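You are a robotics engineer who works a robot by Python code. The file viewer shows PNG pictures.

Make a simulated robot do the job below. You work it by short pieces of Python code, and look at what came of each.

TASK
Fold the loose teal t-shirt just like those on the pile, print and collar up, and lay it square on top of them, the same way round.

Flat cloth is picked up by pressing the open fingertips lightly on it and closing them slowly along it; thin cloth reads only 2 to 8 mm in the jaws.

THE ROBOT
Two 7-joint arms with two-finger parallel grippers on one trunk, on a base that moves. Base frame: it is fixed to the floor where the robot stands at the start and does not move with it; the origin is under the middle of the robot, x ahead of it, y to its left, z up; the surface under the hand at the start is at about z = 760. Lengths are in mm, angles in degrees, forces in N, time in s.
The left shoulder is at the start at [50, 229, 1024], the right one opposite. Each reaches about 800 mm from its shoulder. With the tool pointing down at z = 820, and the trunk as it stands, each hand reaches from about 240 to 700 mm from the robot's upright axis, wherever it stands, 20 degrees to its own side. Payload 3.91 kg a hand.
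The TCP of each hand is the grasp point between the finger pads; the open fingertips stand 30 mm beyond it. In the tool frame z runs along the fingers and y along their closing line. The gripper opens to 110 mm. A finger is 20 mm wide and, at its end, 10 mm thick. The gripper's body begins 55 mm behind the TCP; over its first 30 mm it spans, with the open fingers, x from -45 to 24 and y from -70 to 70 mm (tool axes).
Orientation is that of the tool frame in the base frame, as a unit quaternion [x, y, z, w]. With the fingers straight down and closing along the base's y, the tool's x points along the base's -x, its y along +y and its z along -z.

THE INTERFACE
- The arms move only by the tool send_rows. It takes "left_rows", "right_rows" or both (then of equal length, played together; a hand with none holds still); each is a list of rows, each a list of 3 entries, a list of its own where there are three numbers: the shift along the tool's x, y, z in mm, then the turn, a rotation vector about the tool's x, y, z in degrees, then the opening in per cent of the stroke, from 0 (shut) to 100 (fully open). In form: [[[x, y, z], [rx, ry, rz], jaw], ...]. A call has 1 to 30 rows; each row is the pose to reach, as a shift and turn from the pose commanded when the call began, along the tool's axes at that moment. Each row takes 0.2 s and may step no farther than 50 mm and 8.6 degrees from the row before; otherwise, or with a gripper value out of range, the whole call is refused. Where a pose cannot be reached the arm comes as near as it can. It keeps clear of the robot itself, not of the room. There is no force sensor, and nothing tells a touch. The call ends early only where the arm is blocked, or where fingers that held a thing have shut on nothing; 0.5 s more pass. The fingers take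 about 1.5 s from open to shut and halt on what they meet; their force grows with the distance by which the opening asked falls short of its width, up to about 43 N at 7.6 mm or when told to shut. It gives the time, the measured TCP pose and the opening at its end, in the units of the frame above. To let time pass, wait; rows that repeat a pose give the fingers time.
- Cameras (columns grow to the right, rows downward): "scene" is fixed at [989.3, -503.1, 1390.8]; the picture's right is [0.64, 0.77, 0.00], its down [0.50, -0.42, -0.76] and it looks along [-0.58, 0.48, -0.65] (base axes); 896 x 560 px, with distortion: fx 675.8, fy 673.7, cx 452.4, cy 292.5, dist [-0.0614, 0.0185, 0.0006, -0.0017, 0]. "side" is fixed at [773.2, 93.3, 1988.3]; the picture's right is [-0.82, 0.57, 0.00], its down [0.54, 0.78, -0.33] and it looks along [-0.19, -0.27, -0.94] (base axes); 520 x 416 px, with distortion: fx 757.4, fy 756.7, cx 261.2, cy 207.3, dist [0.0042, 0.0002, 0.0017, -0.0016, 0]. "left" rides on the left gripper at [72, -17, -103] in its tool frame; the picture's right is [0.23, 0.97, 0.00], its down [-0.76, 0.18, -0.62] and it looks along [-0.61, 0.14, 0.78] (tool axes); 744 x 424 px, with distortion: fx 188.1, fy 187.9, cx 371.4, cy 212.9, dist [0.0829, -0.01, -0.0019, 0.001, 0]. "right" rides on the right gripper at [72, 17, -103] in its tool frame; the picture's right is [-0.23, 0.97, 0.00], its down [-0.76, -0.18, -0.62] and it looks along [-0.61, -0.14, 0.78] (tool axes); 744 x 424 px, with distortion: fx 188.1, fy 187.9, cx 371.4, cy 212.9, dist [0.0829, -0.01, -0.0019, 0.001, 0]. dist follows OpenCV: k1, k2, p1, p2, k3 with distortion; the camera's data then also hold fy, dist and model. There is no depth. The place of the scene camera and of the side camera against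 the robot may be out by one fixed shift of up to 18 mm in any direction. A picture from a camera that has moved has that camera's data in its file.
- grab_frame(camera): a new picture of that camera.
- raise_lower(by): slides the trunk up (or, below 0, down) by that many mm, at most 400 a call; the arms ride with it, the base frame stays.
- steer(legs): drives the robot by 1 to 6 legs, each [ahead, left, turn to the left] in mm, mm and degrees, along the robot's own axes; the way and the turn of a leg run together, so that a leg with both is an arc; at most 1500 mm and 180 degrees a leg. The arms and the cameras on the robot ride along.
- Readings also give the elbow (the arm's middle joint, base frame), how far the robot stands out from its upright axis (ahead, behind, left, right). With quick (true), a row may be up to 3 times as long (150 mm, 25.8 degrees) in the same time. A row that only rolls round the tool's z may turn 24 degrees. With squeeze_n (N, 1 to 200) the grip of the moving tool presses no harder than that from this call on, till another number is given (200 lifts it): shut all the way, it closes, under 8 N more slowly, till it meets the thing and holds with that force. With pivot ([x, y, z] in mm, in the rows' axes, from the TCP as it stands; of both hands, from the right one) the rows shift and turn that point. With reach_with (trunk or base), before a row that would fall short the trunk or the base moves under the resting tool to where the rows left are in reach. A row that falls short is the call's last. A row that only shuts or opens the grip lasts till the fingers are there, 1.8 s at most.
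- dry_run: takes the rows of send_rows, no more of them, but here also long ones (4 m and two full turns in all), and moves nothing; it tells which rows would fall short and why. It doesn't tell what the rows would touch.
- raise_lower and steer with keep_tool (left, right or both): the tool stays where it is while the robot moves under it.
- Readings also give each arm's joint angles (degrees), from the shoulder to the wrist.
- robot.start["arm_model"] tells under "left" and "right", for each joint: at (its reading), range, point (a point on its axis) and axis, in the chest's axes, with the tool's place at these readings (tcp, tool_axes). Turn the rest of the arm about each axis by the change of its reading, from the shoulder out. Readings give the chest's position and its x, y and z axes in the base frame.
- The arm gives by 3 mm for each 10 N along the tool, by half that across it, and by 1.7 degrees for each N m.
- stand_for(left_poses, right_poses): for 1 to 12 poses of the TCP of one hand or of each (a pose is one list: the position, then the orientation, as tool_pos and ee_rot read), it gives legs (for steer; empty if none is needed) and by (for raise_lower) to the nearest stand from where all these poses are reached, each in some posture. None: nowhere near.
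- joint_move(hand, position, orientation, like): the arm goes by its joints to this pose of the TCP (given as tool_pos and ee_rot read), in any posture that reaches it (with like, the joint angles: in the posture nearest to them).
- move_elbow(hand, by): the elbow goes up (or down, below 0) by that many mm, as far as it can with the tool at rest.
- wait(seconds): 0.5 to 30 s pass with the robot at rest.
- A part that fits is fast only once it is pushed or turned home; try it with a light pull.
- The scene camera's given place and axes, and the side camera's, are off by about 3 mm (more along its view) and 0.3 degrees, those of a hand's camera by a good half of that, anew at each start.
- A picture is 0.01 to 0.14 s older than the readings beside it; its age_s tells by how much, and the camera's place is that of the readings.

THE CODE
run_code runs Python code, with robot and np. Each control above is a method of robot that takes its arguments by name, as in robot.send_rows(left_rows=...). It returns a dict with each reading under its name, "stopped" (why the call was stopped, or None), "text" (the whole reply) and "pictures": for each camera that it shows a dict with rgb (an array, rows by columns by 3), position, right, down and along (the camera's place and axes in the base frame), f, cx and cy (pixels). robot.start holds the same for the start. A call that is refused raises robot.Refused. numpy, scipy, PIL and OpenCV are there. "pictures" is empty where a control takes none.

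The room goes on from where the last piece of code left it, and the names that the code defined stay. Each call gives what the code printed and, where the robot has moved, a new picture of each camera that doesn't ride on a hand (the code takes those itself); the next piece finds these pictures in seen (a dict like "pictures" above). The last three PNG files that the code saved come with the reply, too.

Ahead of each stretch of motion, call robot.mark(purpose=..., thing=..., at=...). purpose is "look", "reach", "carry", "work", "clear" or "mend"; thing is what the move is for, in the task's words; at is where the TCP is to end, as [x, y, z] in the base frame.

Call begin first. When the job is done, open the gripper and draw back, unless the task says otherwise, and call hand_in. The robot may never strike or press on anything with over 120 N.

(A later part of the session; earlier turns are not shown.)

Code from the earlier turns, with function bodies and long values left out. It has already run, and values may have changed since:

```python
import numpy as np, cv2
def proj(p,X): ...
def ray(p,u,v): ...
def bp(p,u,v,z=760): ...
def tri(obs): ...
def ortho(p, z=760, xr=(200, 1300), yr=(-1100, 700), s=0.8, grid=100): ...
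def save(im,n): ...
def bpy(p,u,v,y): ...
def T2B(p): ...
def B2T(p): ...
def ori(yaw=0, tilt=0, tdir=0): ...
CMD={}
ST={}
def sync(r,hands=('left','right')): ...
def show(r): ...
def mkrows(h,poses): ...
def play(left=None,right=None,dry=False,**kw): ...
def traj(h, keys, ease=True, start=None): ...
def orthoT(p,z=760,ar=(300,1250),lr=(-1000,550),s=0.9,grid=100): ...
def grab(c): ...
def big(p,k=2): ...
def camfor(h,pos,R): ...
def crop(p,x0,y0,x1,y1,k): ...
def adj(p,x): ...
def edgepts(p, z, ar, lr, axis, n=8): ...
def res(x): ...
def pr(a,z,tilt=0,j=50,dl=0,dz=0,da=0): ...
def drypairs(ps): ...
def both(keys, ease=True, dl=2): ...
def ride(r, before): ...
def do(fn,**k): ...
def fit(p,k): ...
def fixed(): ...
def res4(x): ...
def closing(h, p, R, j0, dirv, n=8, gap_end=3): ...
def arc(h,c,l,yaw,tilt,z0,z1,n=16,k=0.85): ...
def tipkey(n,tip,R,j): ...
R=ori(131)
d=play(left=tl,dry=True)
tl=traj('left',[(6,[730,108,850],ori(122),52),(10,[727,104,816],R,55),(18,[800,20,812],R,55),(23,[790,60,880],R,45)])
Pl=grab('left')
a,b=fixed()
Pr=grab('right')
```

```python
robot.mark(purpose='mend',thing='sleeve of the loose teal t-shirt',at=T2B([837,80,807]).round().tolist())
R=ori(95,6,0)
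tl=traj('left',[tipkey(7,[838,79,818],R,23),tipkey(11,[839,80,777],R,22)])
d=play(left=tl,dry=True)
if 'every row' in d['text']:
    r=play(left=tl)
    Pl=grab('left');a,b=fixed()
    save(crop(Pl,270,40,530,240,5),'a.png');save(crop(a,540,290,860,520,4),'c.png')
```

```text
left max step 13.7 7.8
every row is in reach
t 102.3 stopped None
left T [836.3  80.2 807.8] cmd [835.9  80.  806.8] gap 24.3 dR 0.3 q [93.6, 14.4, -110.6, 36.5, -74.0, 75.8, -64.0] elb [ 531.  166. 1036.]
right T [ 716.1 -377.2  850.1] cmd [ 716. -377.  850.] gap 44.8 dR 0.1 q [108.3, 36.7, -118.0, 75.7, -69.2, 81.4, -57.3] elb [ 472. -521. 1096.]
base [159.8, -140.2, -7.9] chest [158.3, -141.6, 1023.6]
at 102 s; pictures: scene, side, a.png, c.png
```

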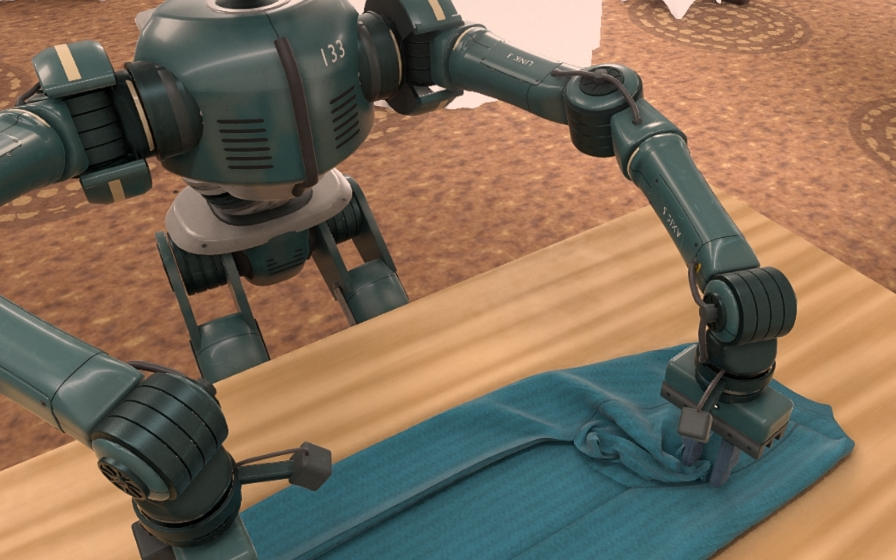

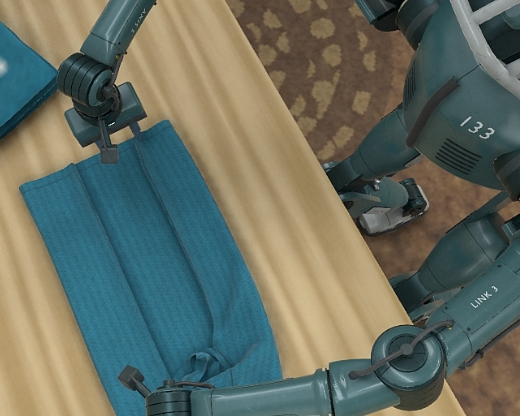

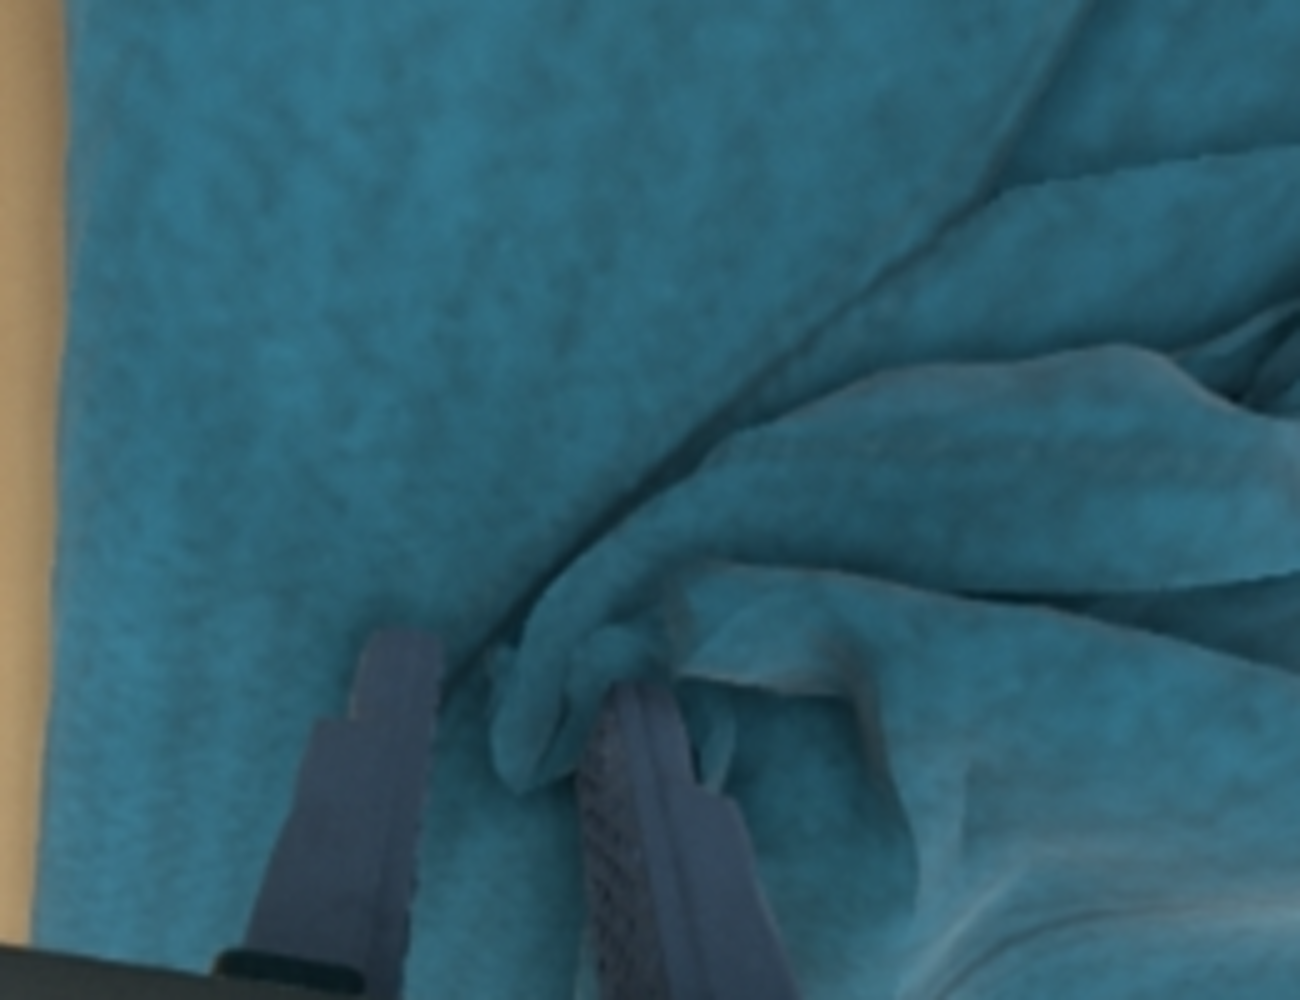

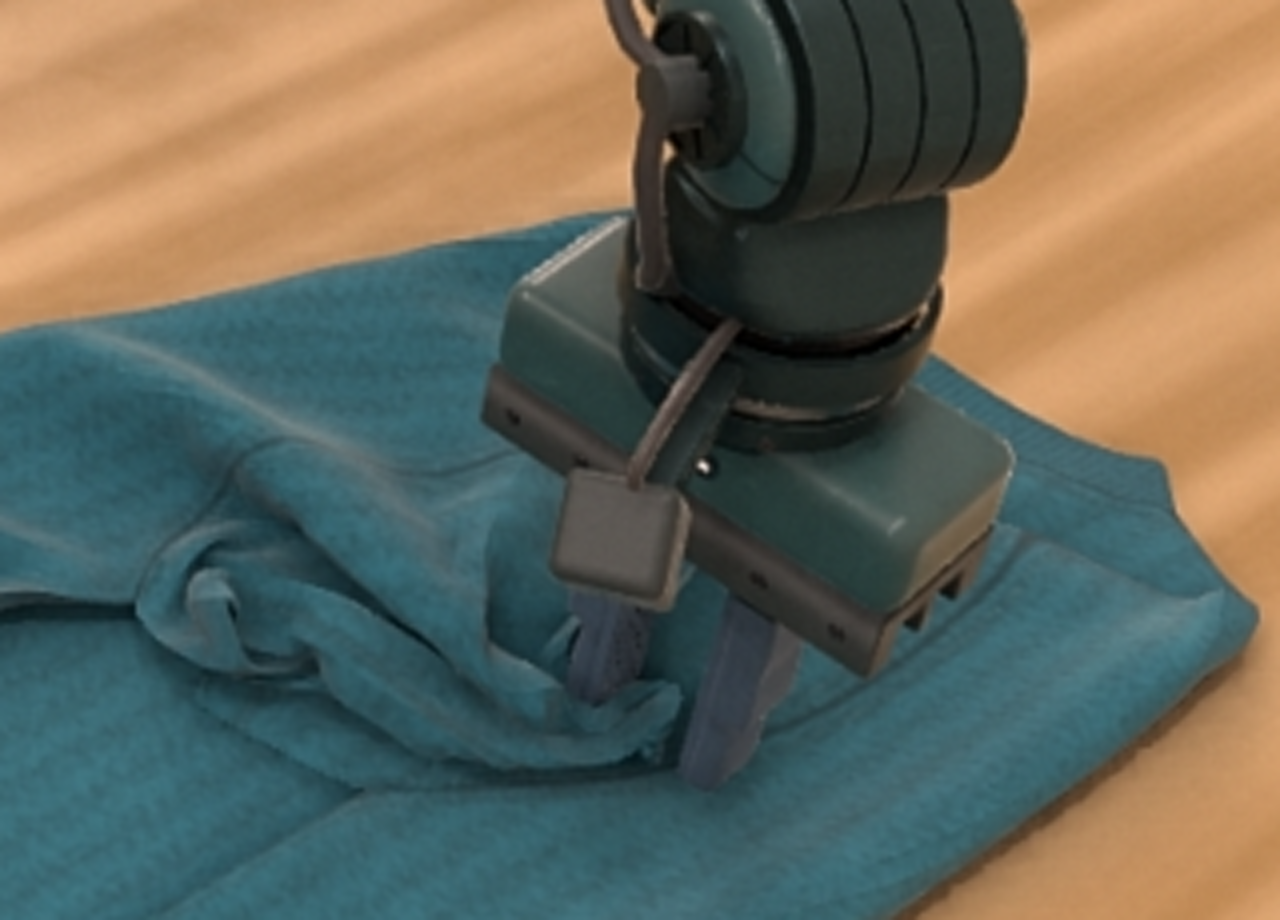

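```python
p=B2T(CMD['left'][0])+[0,0,3]
tl=closing('left',p,R,22,[-0.6,0,0],n=5)
r=play(left=tl)
robot.mark(purpose='mend',thing='sleeve of the loose teal t-shirt',at=T2B([790,105,930]).round().tolist())
tl=traj('left',[tipkey(9,[790,100,900],ori(92,3,0),0)])
r=play(left=tl)
Pl=grab('left');a,b=fixed()
save(big(Pl),'a.png');save(crop(a,500,230,860,520,3.5),'c.png')
```

```text
t 103.9 stopped None
left T [830.1  80.4 809.8] cmd [829.5  80.  809.8] gap 1.9 dR 0.2 q [94.6, 16.5, -110.9, 41.0, -74.4, 75.2, -61.8] elb [ 529.  178. 1041.]
right T [ 716.2 -377.1  850. ] cmd [ 716. -377.  850.] gap 44.8 dR 0.1 q [108.3, 36.7, -118.0, 75.7, -69.2, 81.4, -57.3] elb [ 472. -521. 1096.]
base [159.9, -140.1, -7.9] chest [158.5, -141.6, 1023.6]
left max step 21.3 0.7
t 106.1 stopped None
left T [789.2 100.4 929.8] cmd [788.4 100.  930. ] gap 1.9 dR 0.3 q [108.8, 24.7, -110.4, 54.3, -70.3, 87.5, -61.0] elb [ 503.  220. 1111.]
right T [ 716.2 -377.1  849.9] cmd [ 716. -377.  850.] gap 44.8 dR 0.1 q [108.2, 36.7, -118.0, 75.7, -69.2, 81.4, -57.3] elb [ 472. -521. 1096.]
base [159.9, -140.2, -7.9] chest [158.3, -141.7, 1023.9]
at 106 s; pictures: scene, side, a.png, c.png
```

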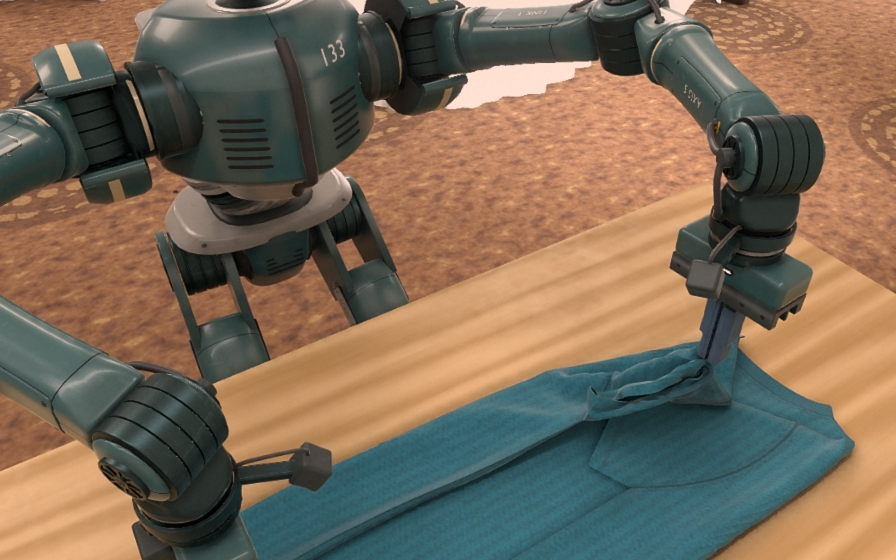

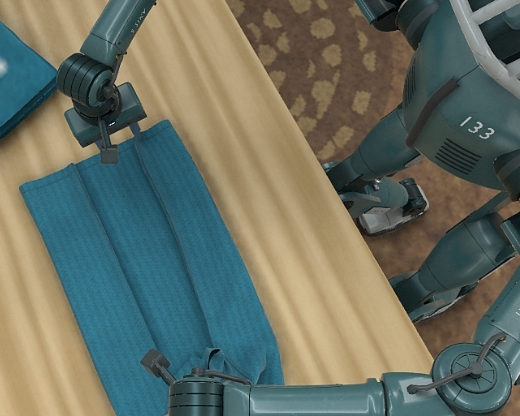

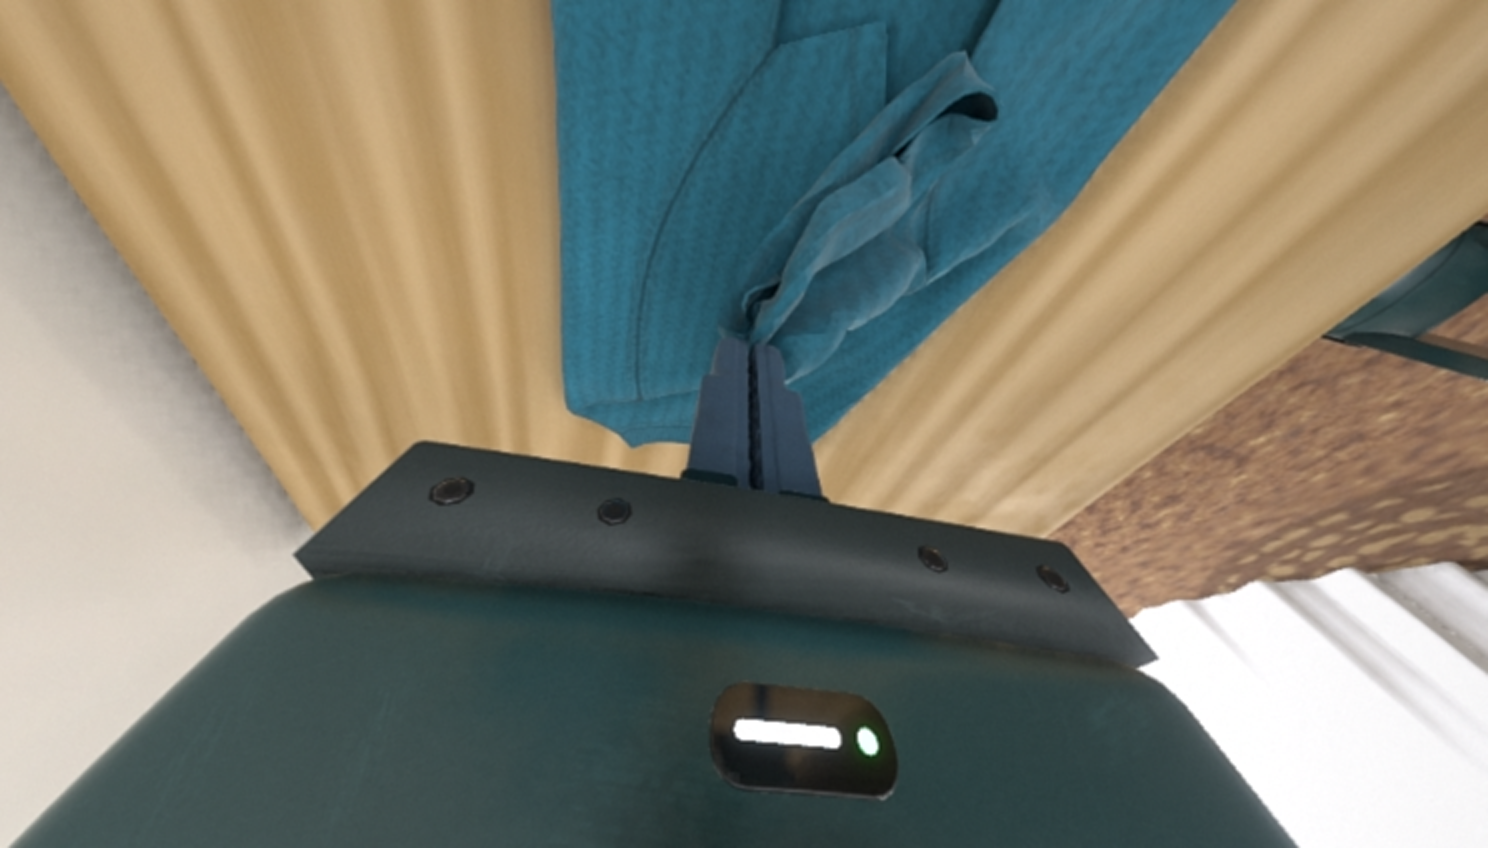

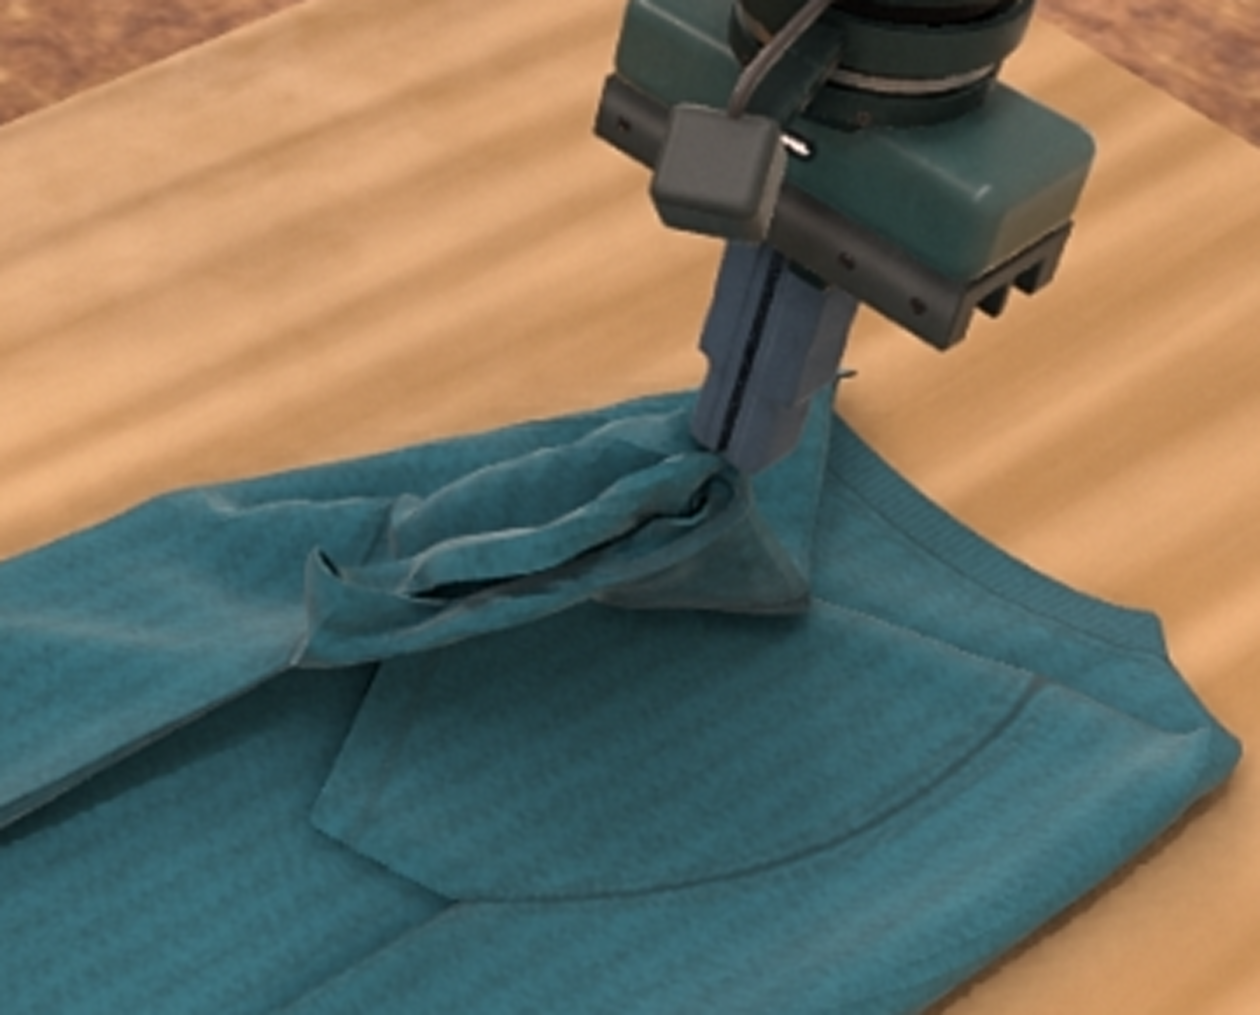

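```python
robot.mark(purpose='mend',thing='sleeve of the loose teal t-shirt',at=T2B([625,115,1000]).round().tolist())
tl=traj('left',[tipkey(5,[725,108,950],ori(90,2,0),0),tipkey(10,[625,115,972],ori(90,0,0),0)])
r=play(left=tl)
Pl=grab('left');a,b=fixed();Pr=grab('right')
save(crop(Pl,230,0,530,230,4),'a.png');save(crop(a,460,170,800,440,4),'c.png')
```

```text
left max step 26.5 0.6
t 108.7 stopped None
left T [ 625.2  116.  1001.7] cmd [ 625.  115. 1002.] gap 1.9 dR 0.2 q [126.0, 47.6, -108.0, 97.6, -65.4, 96.2, -42.0] elb [ 412.  324. 1151.]
right T [ 716.2 -377.1  850. ] cmd [ 716. -377.  850.] gap 44.8 dR 0.1 q [108.2, 36.7, -118.0, 75.7, -69.3, 81.3, -57.3] elb [ 472. -521. 1096.]
base [159.9, -140.2, -7.9] chest [158.2, -141.6, 1024.2]
at 109 s; pictures: scene, side, a.png, c.png
```

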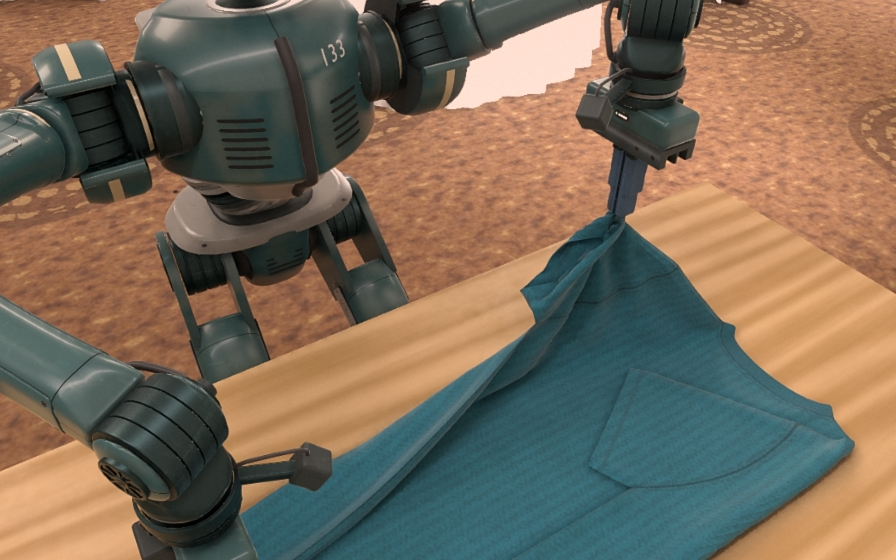

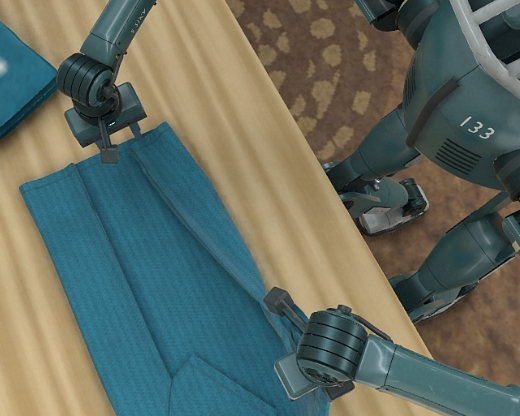

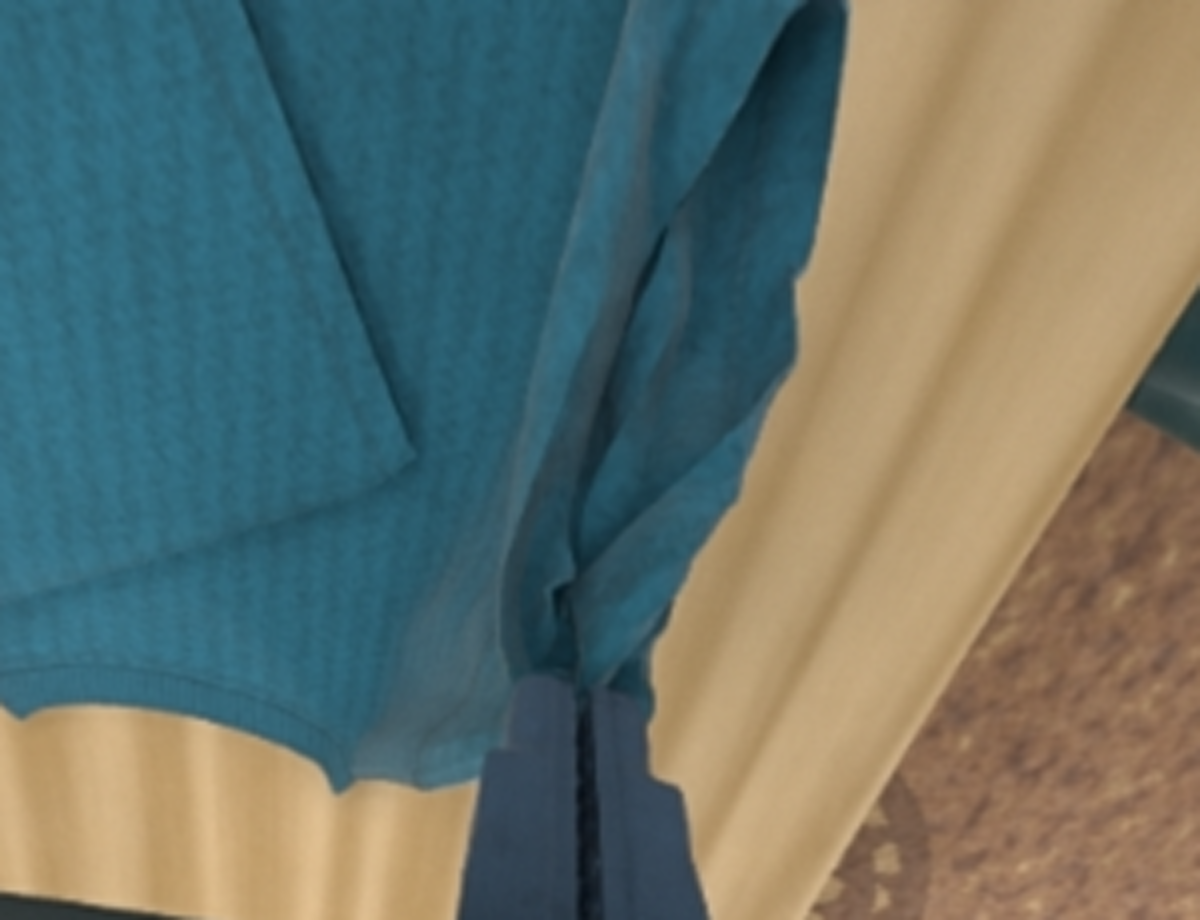

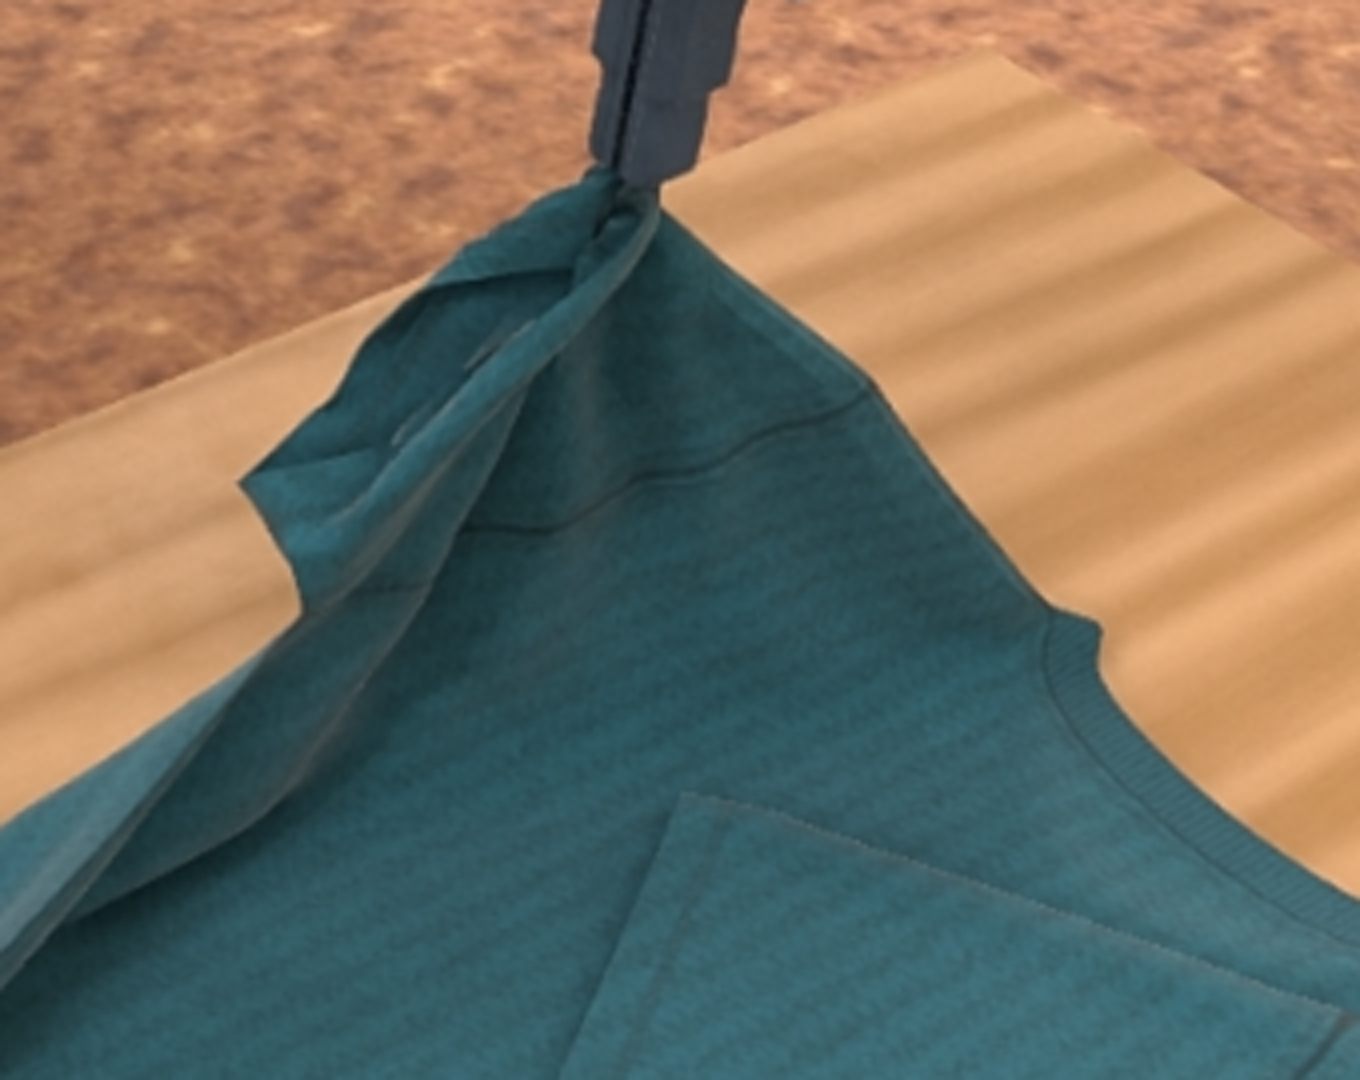

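```python
save(np.hstack([orthoT(Pr,z=768,ar=(590,940),lr=(-450,-250),s=2.5,grid=50),orthoT(b,z=768,ar=(590,940),lr=(-450,-150),s=2.5,grid=50)]),'a.png')
save(orthoT(a,z=764,ar=(560,1000),lr=(-100,350),s=2,grid=50),'b.png')
# shoulder point: on its ray, 137 mm from the collar's base
cb=bp(a,460+1045/4-.4,170+607/4-.4,766);d=ray(a,460+868/4-.4,170+385/4-.4);tip=np.array(ST['left_tool_pos'])-[0,0,30]
for t in np.arange(700,1000,1.):
    X=a['position']+d*t
    if abs(np.linalg.norm(X-cb)-134)<0.6: print(B2T(cb).round(),B2T(X).round(),np.linalg.norm(X-tip).round())
```

```text
[690. 289. 766.] [652. 211. 869.] 143.0
[690. 289. 766.] [652. 212. 868.] 143.0
at 109 s; pictures: a.png, b.png
```

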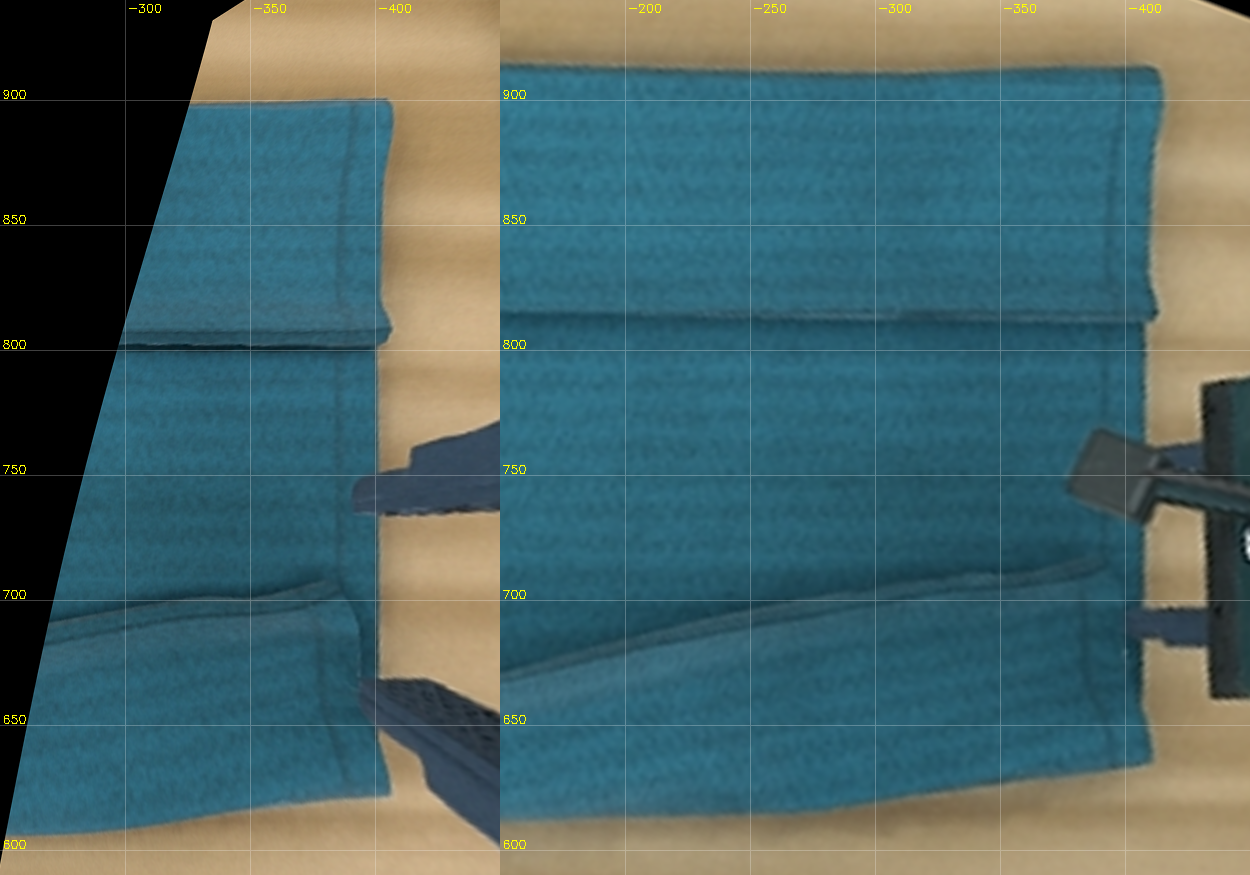

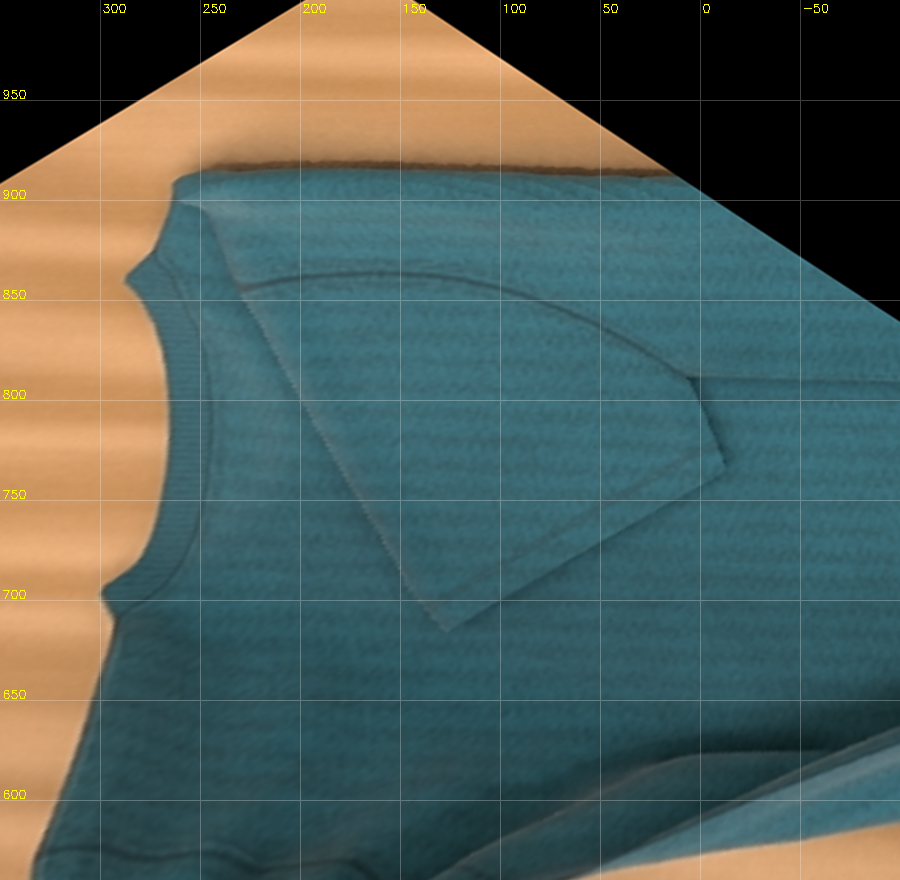

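```python
robot.mark(purpose='mend',thing='second side fold of the loose teal t-shirt',at=T2B([800,153,816]).round().tolist())
tl=traj('left',[tipkey(5,[574,152,922],ori(90,0,0),0),tipkey(10,[650,153,918],ori(90,0,0),0),tipkey(14,[735,153,880],ori(90,-3,0),0),tipkey(17,[774,153,833],ori(90,-5,0),0),tipkey(21,[790,153,788],ori(90,-6,0),0)])
d=play(left=tl,dry=True)
if 'every row' in d['text']:
    r=play(left=tl)
    Pl=grab('left');a,b=fixed()
    save(big(Pl),'a.png');save(crop(a,540,290,860,520,4),'c.png')
    save(np.vstack([orthoT(p,z=768,ar=(560,1000),lr=(-500,350),s=1.5,grid=50) for p in(a,b)]),'b.png')
```

```text
left max step 26.0 1.0
every row is in reach
t 113.7 stopped None
left T [792.8 153.3 817.3] cmd [793.1 153.  817.8] gap 1.9 dR 0.3 q [94.8, 22.7, -110.3, 39.1, -71.4, 87.9, -75.5] elb [ 519.  210. 1042.]
right T [ 716.2 -377.   850.1] cmd [ 716. -377.  850.] gap 44.8 dR 0.1 q [108.2, 36.7, -118.0, 75.7, -69.2, 81.4, -57.3] elb [ 472. -521. 1096.]
base [159.8, -140.1, -7.9] chest [158.2, -141.6, 1023.9]
at 114 s; pictures: scene, side, a.png, c.png, b.png
```

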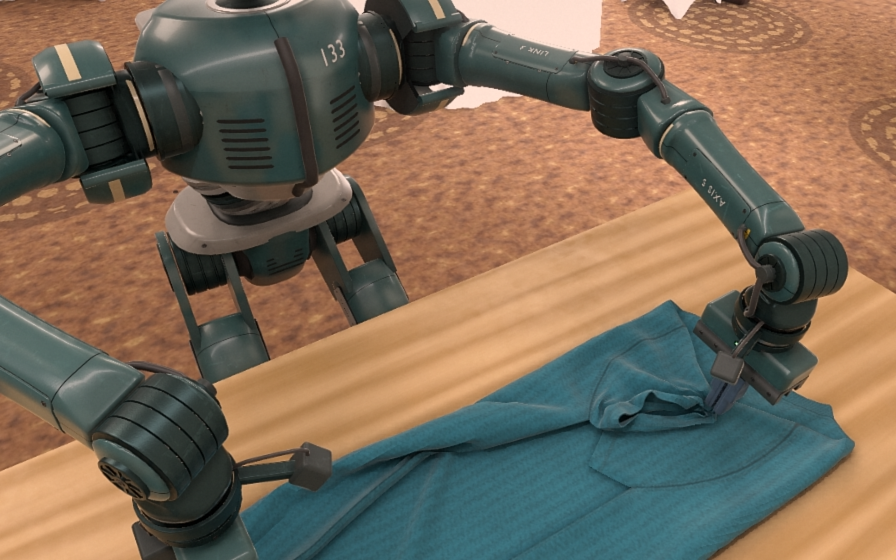

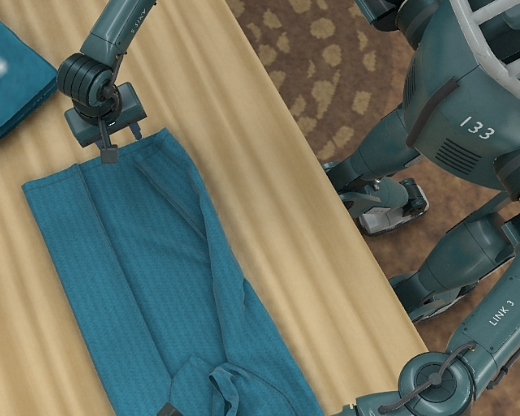

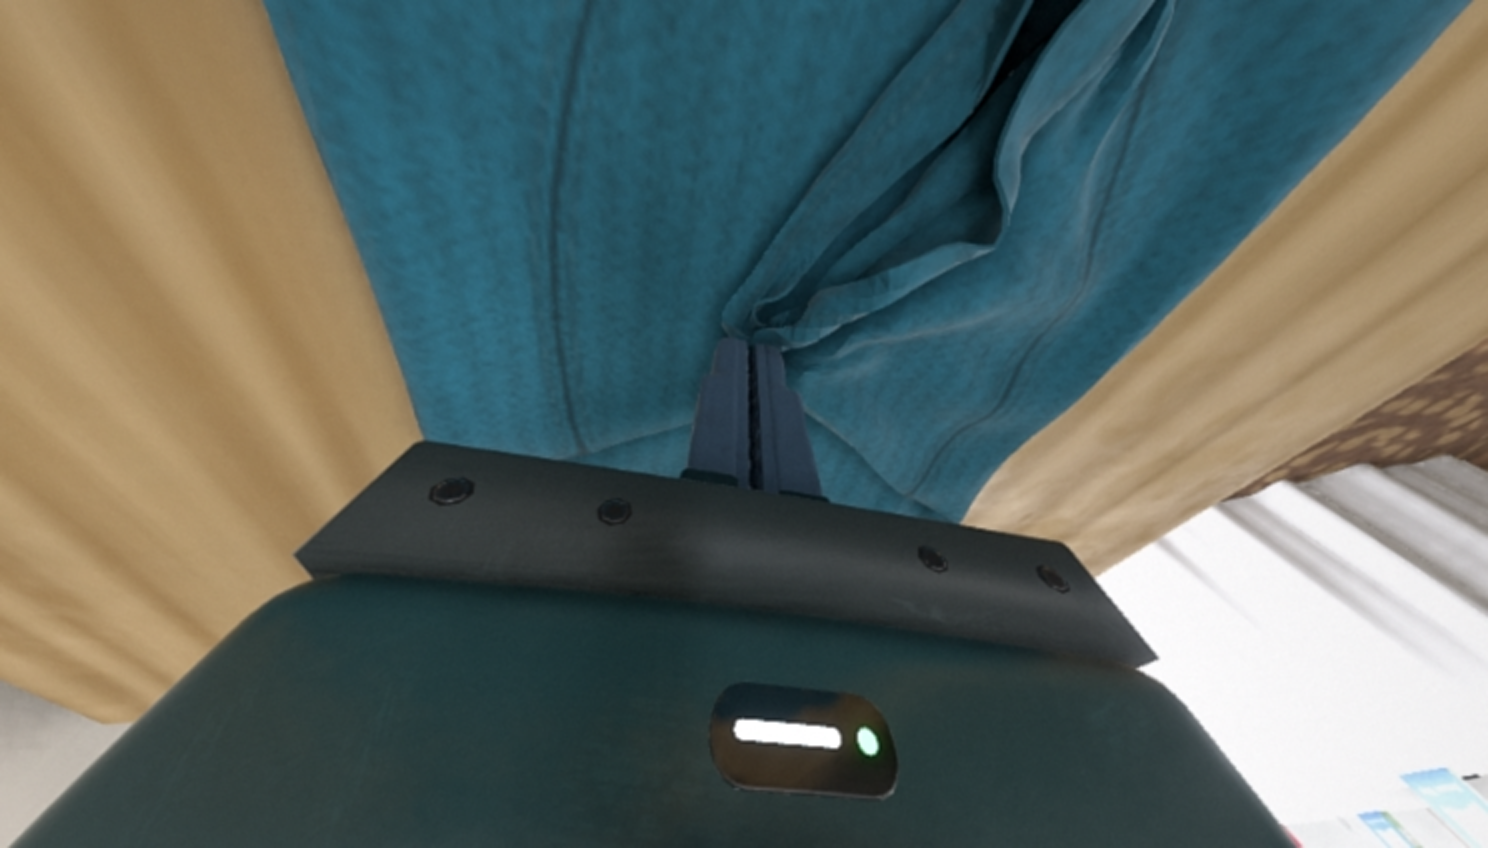

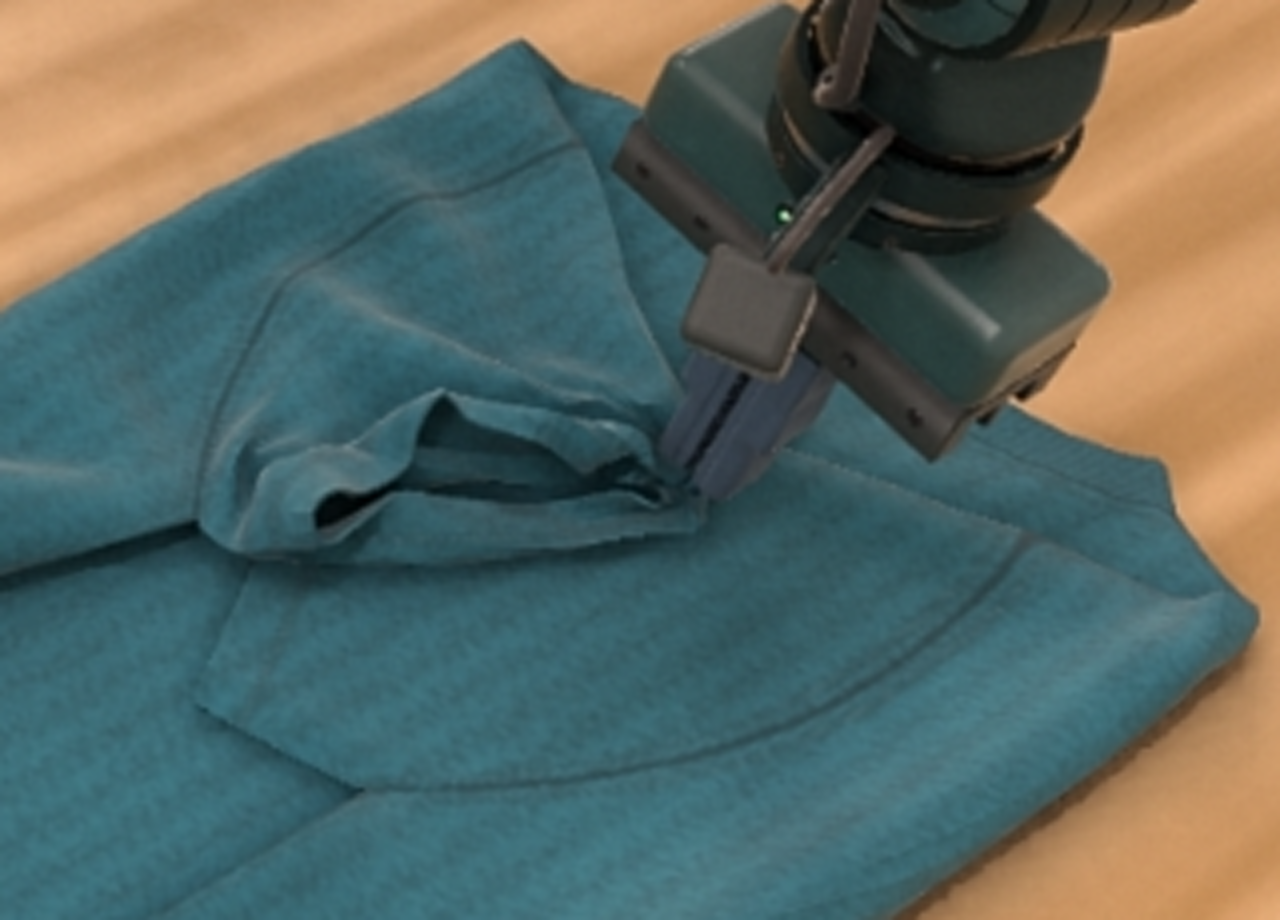

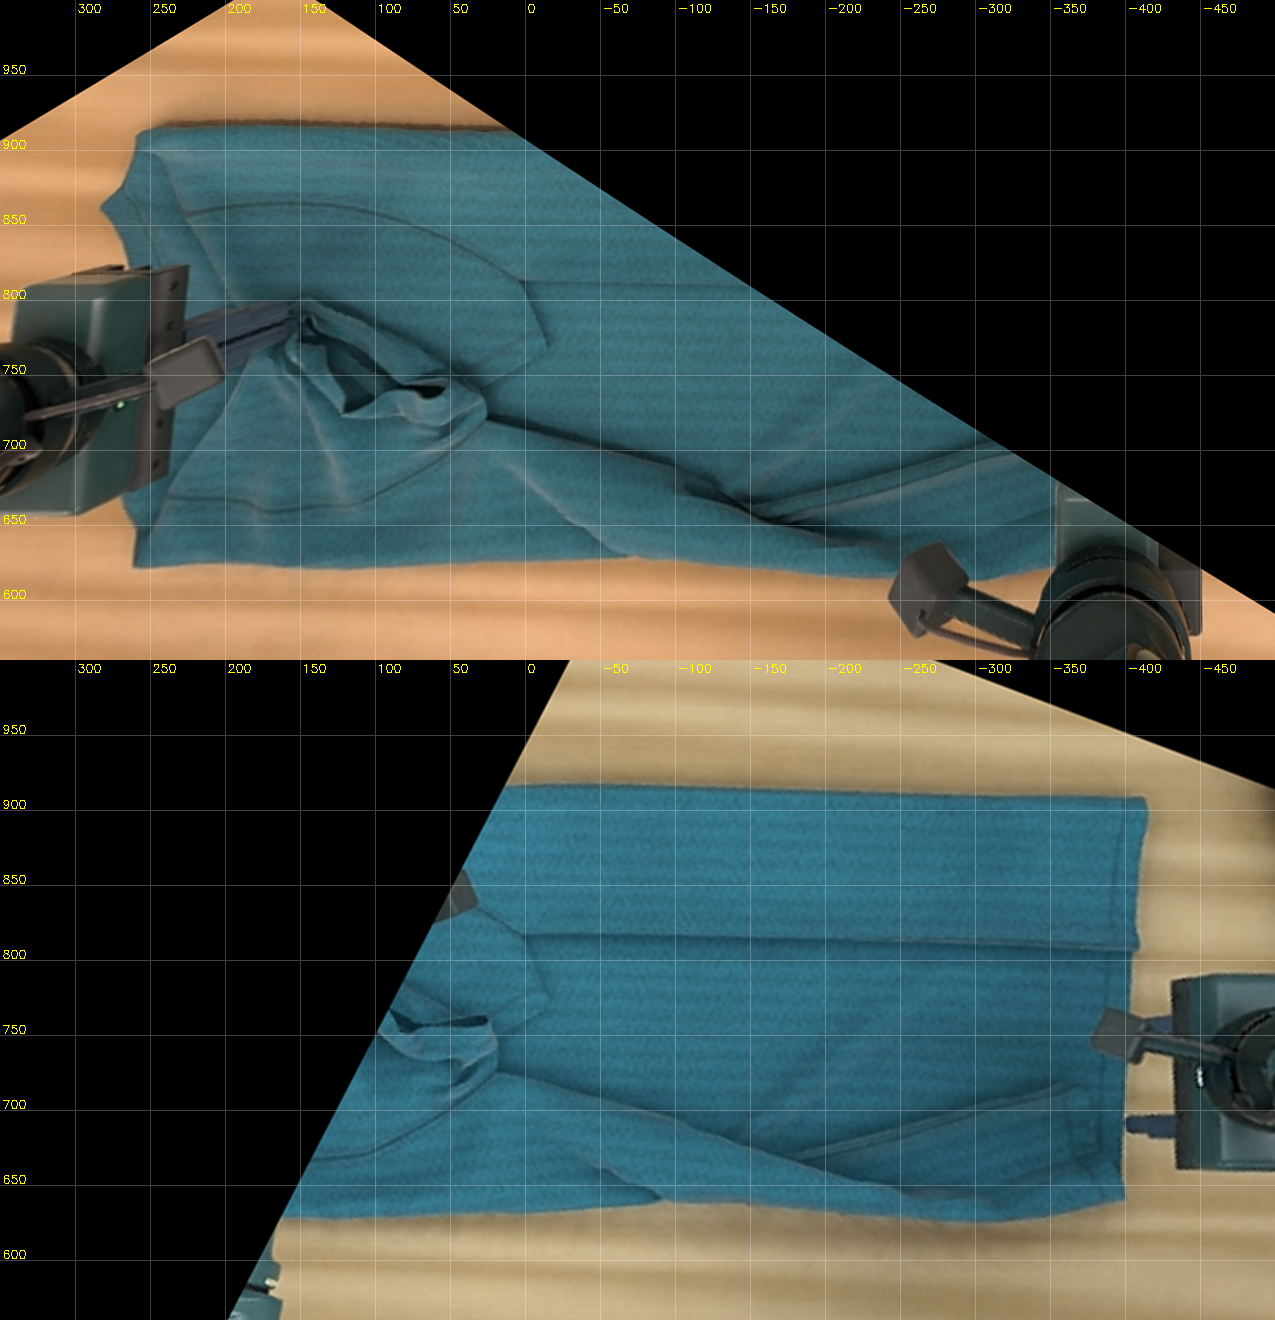

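```python
Pr=grab('right')
save(np.hstack([orthoT(Pr,z=768,ar=(590,940),lr=(-450,-250),s=2.5,grid=50),orthoT(b,z=768,ar=(590,940),lr=(-450,-30),s=2.5,grid=50)]),'a.png')
save(crop(Pr,200,0,560,220,3.5),'b.png')
```

```text
at 114 s; pictures: a.png, b.png
```

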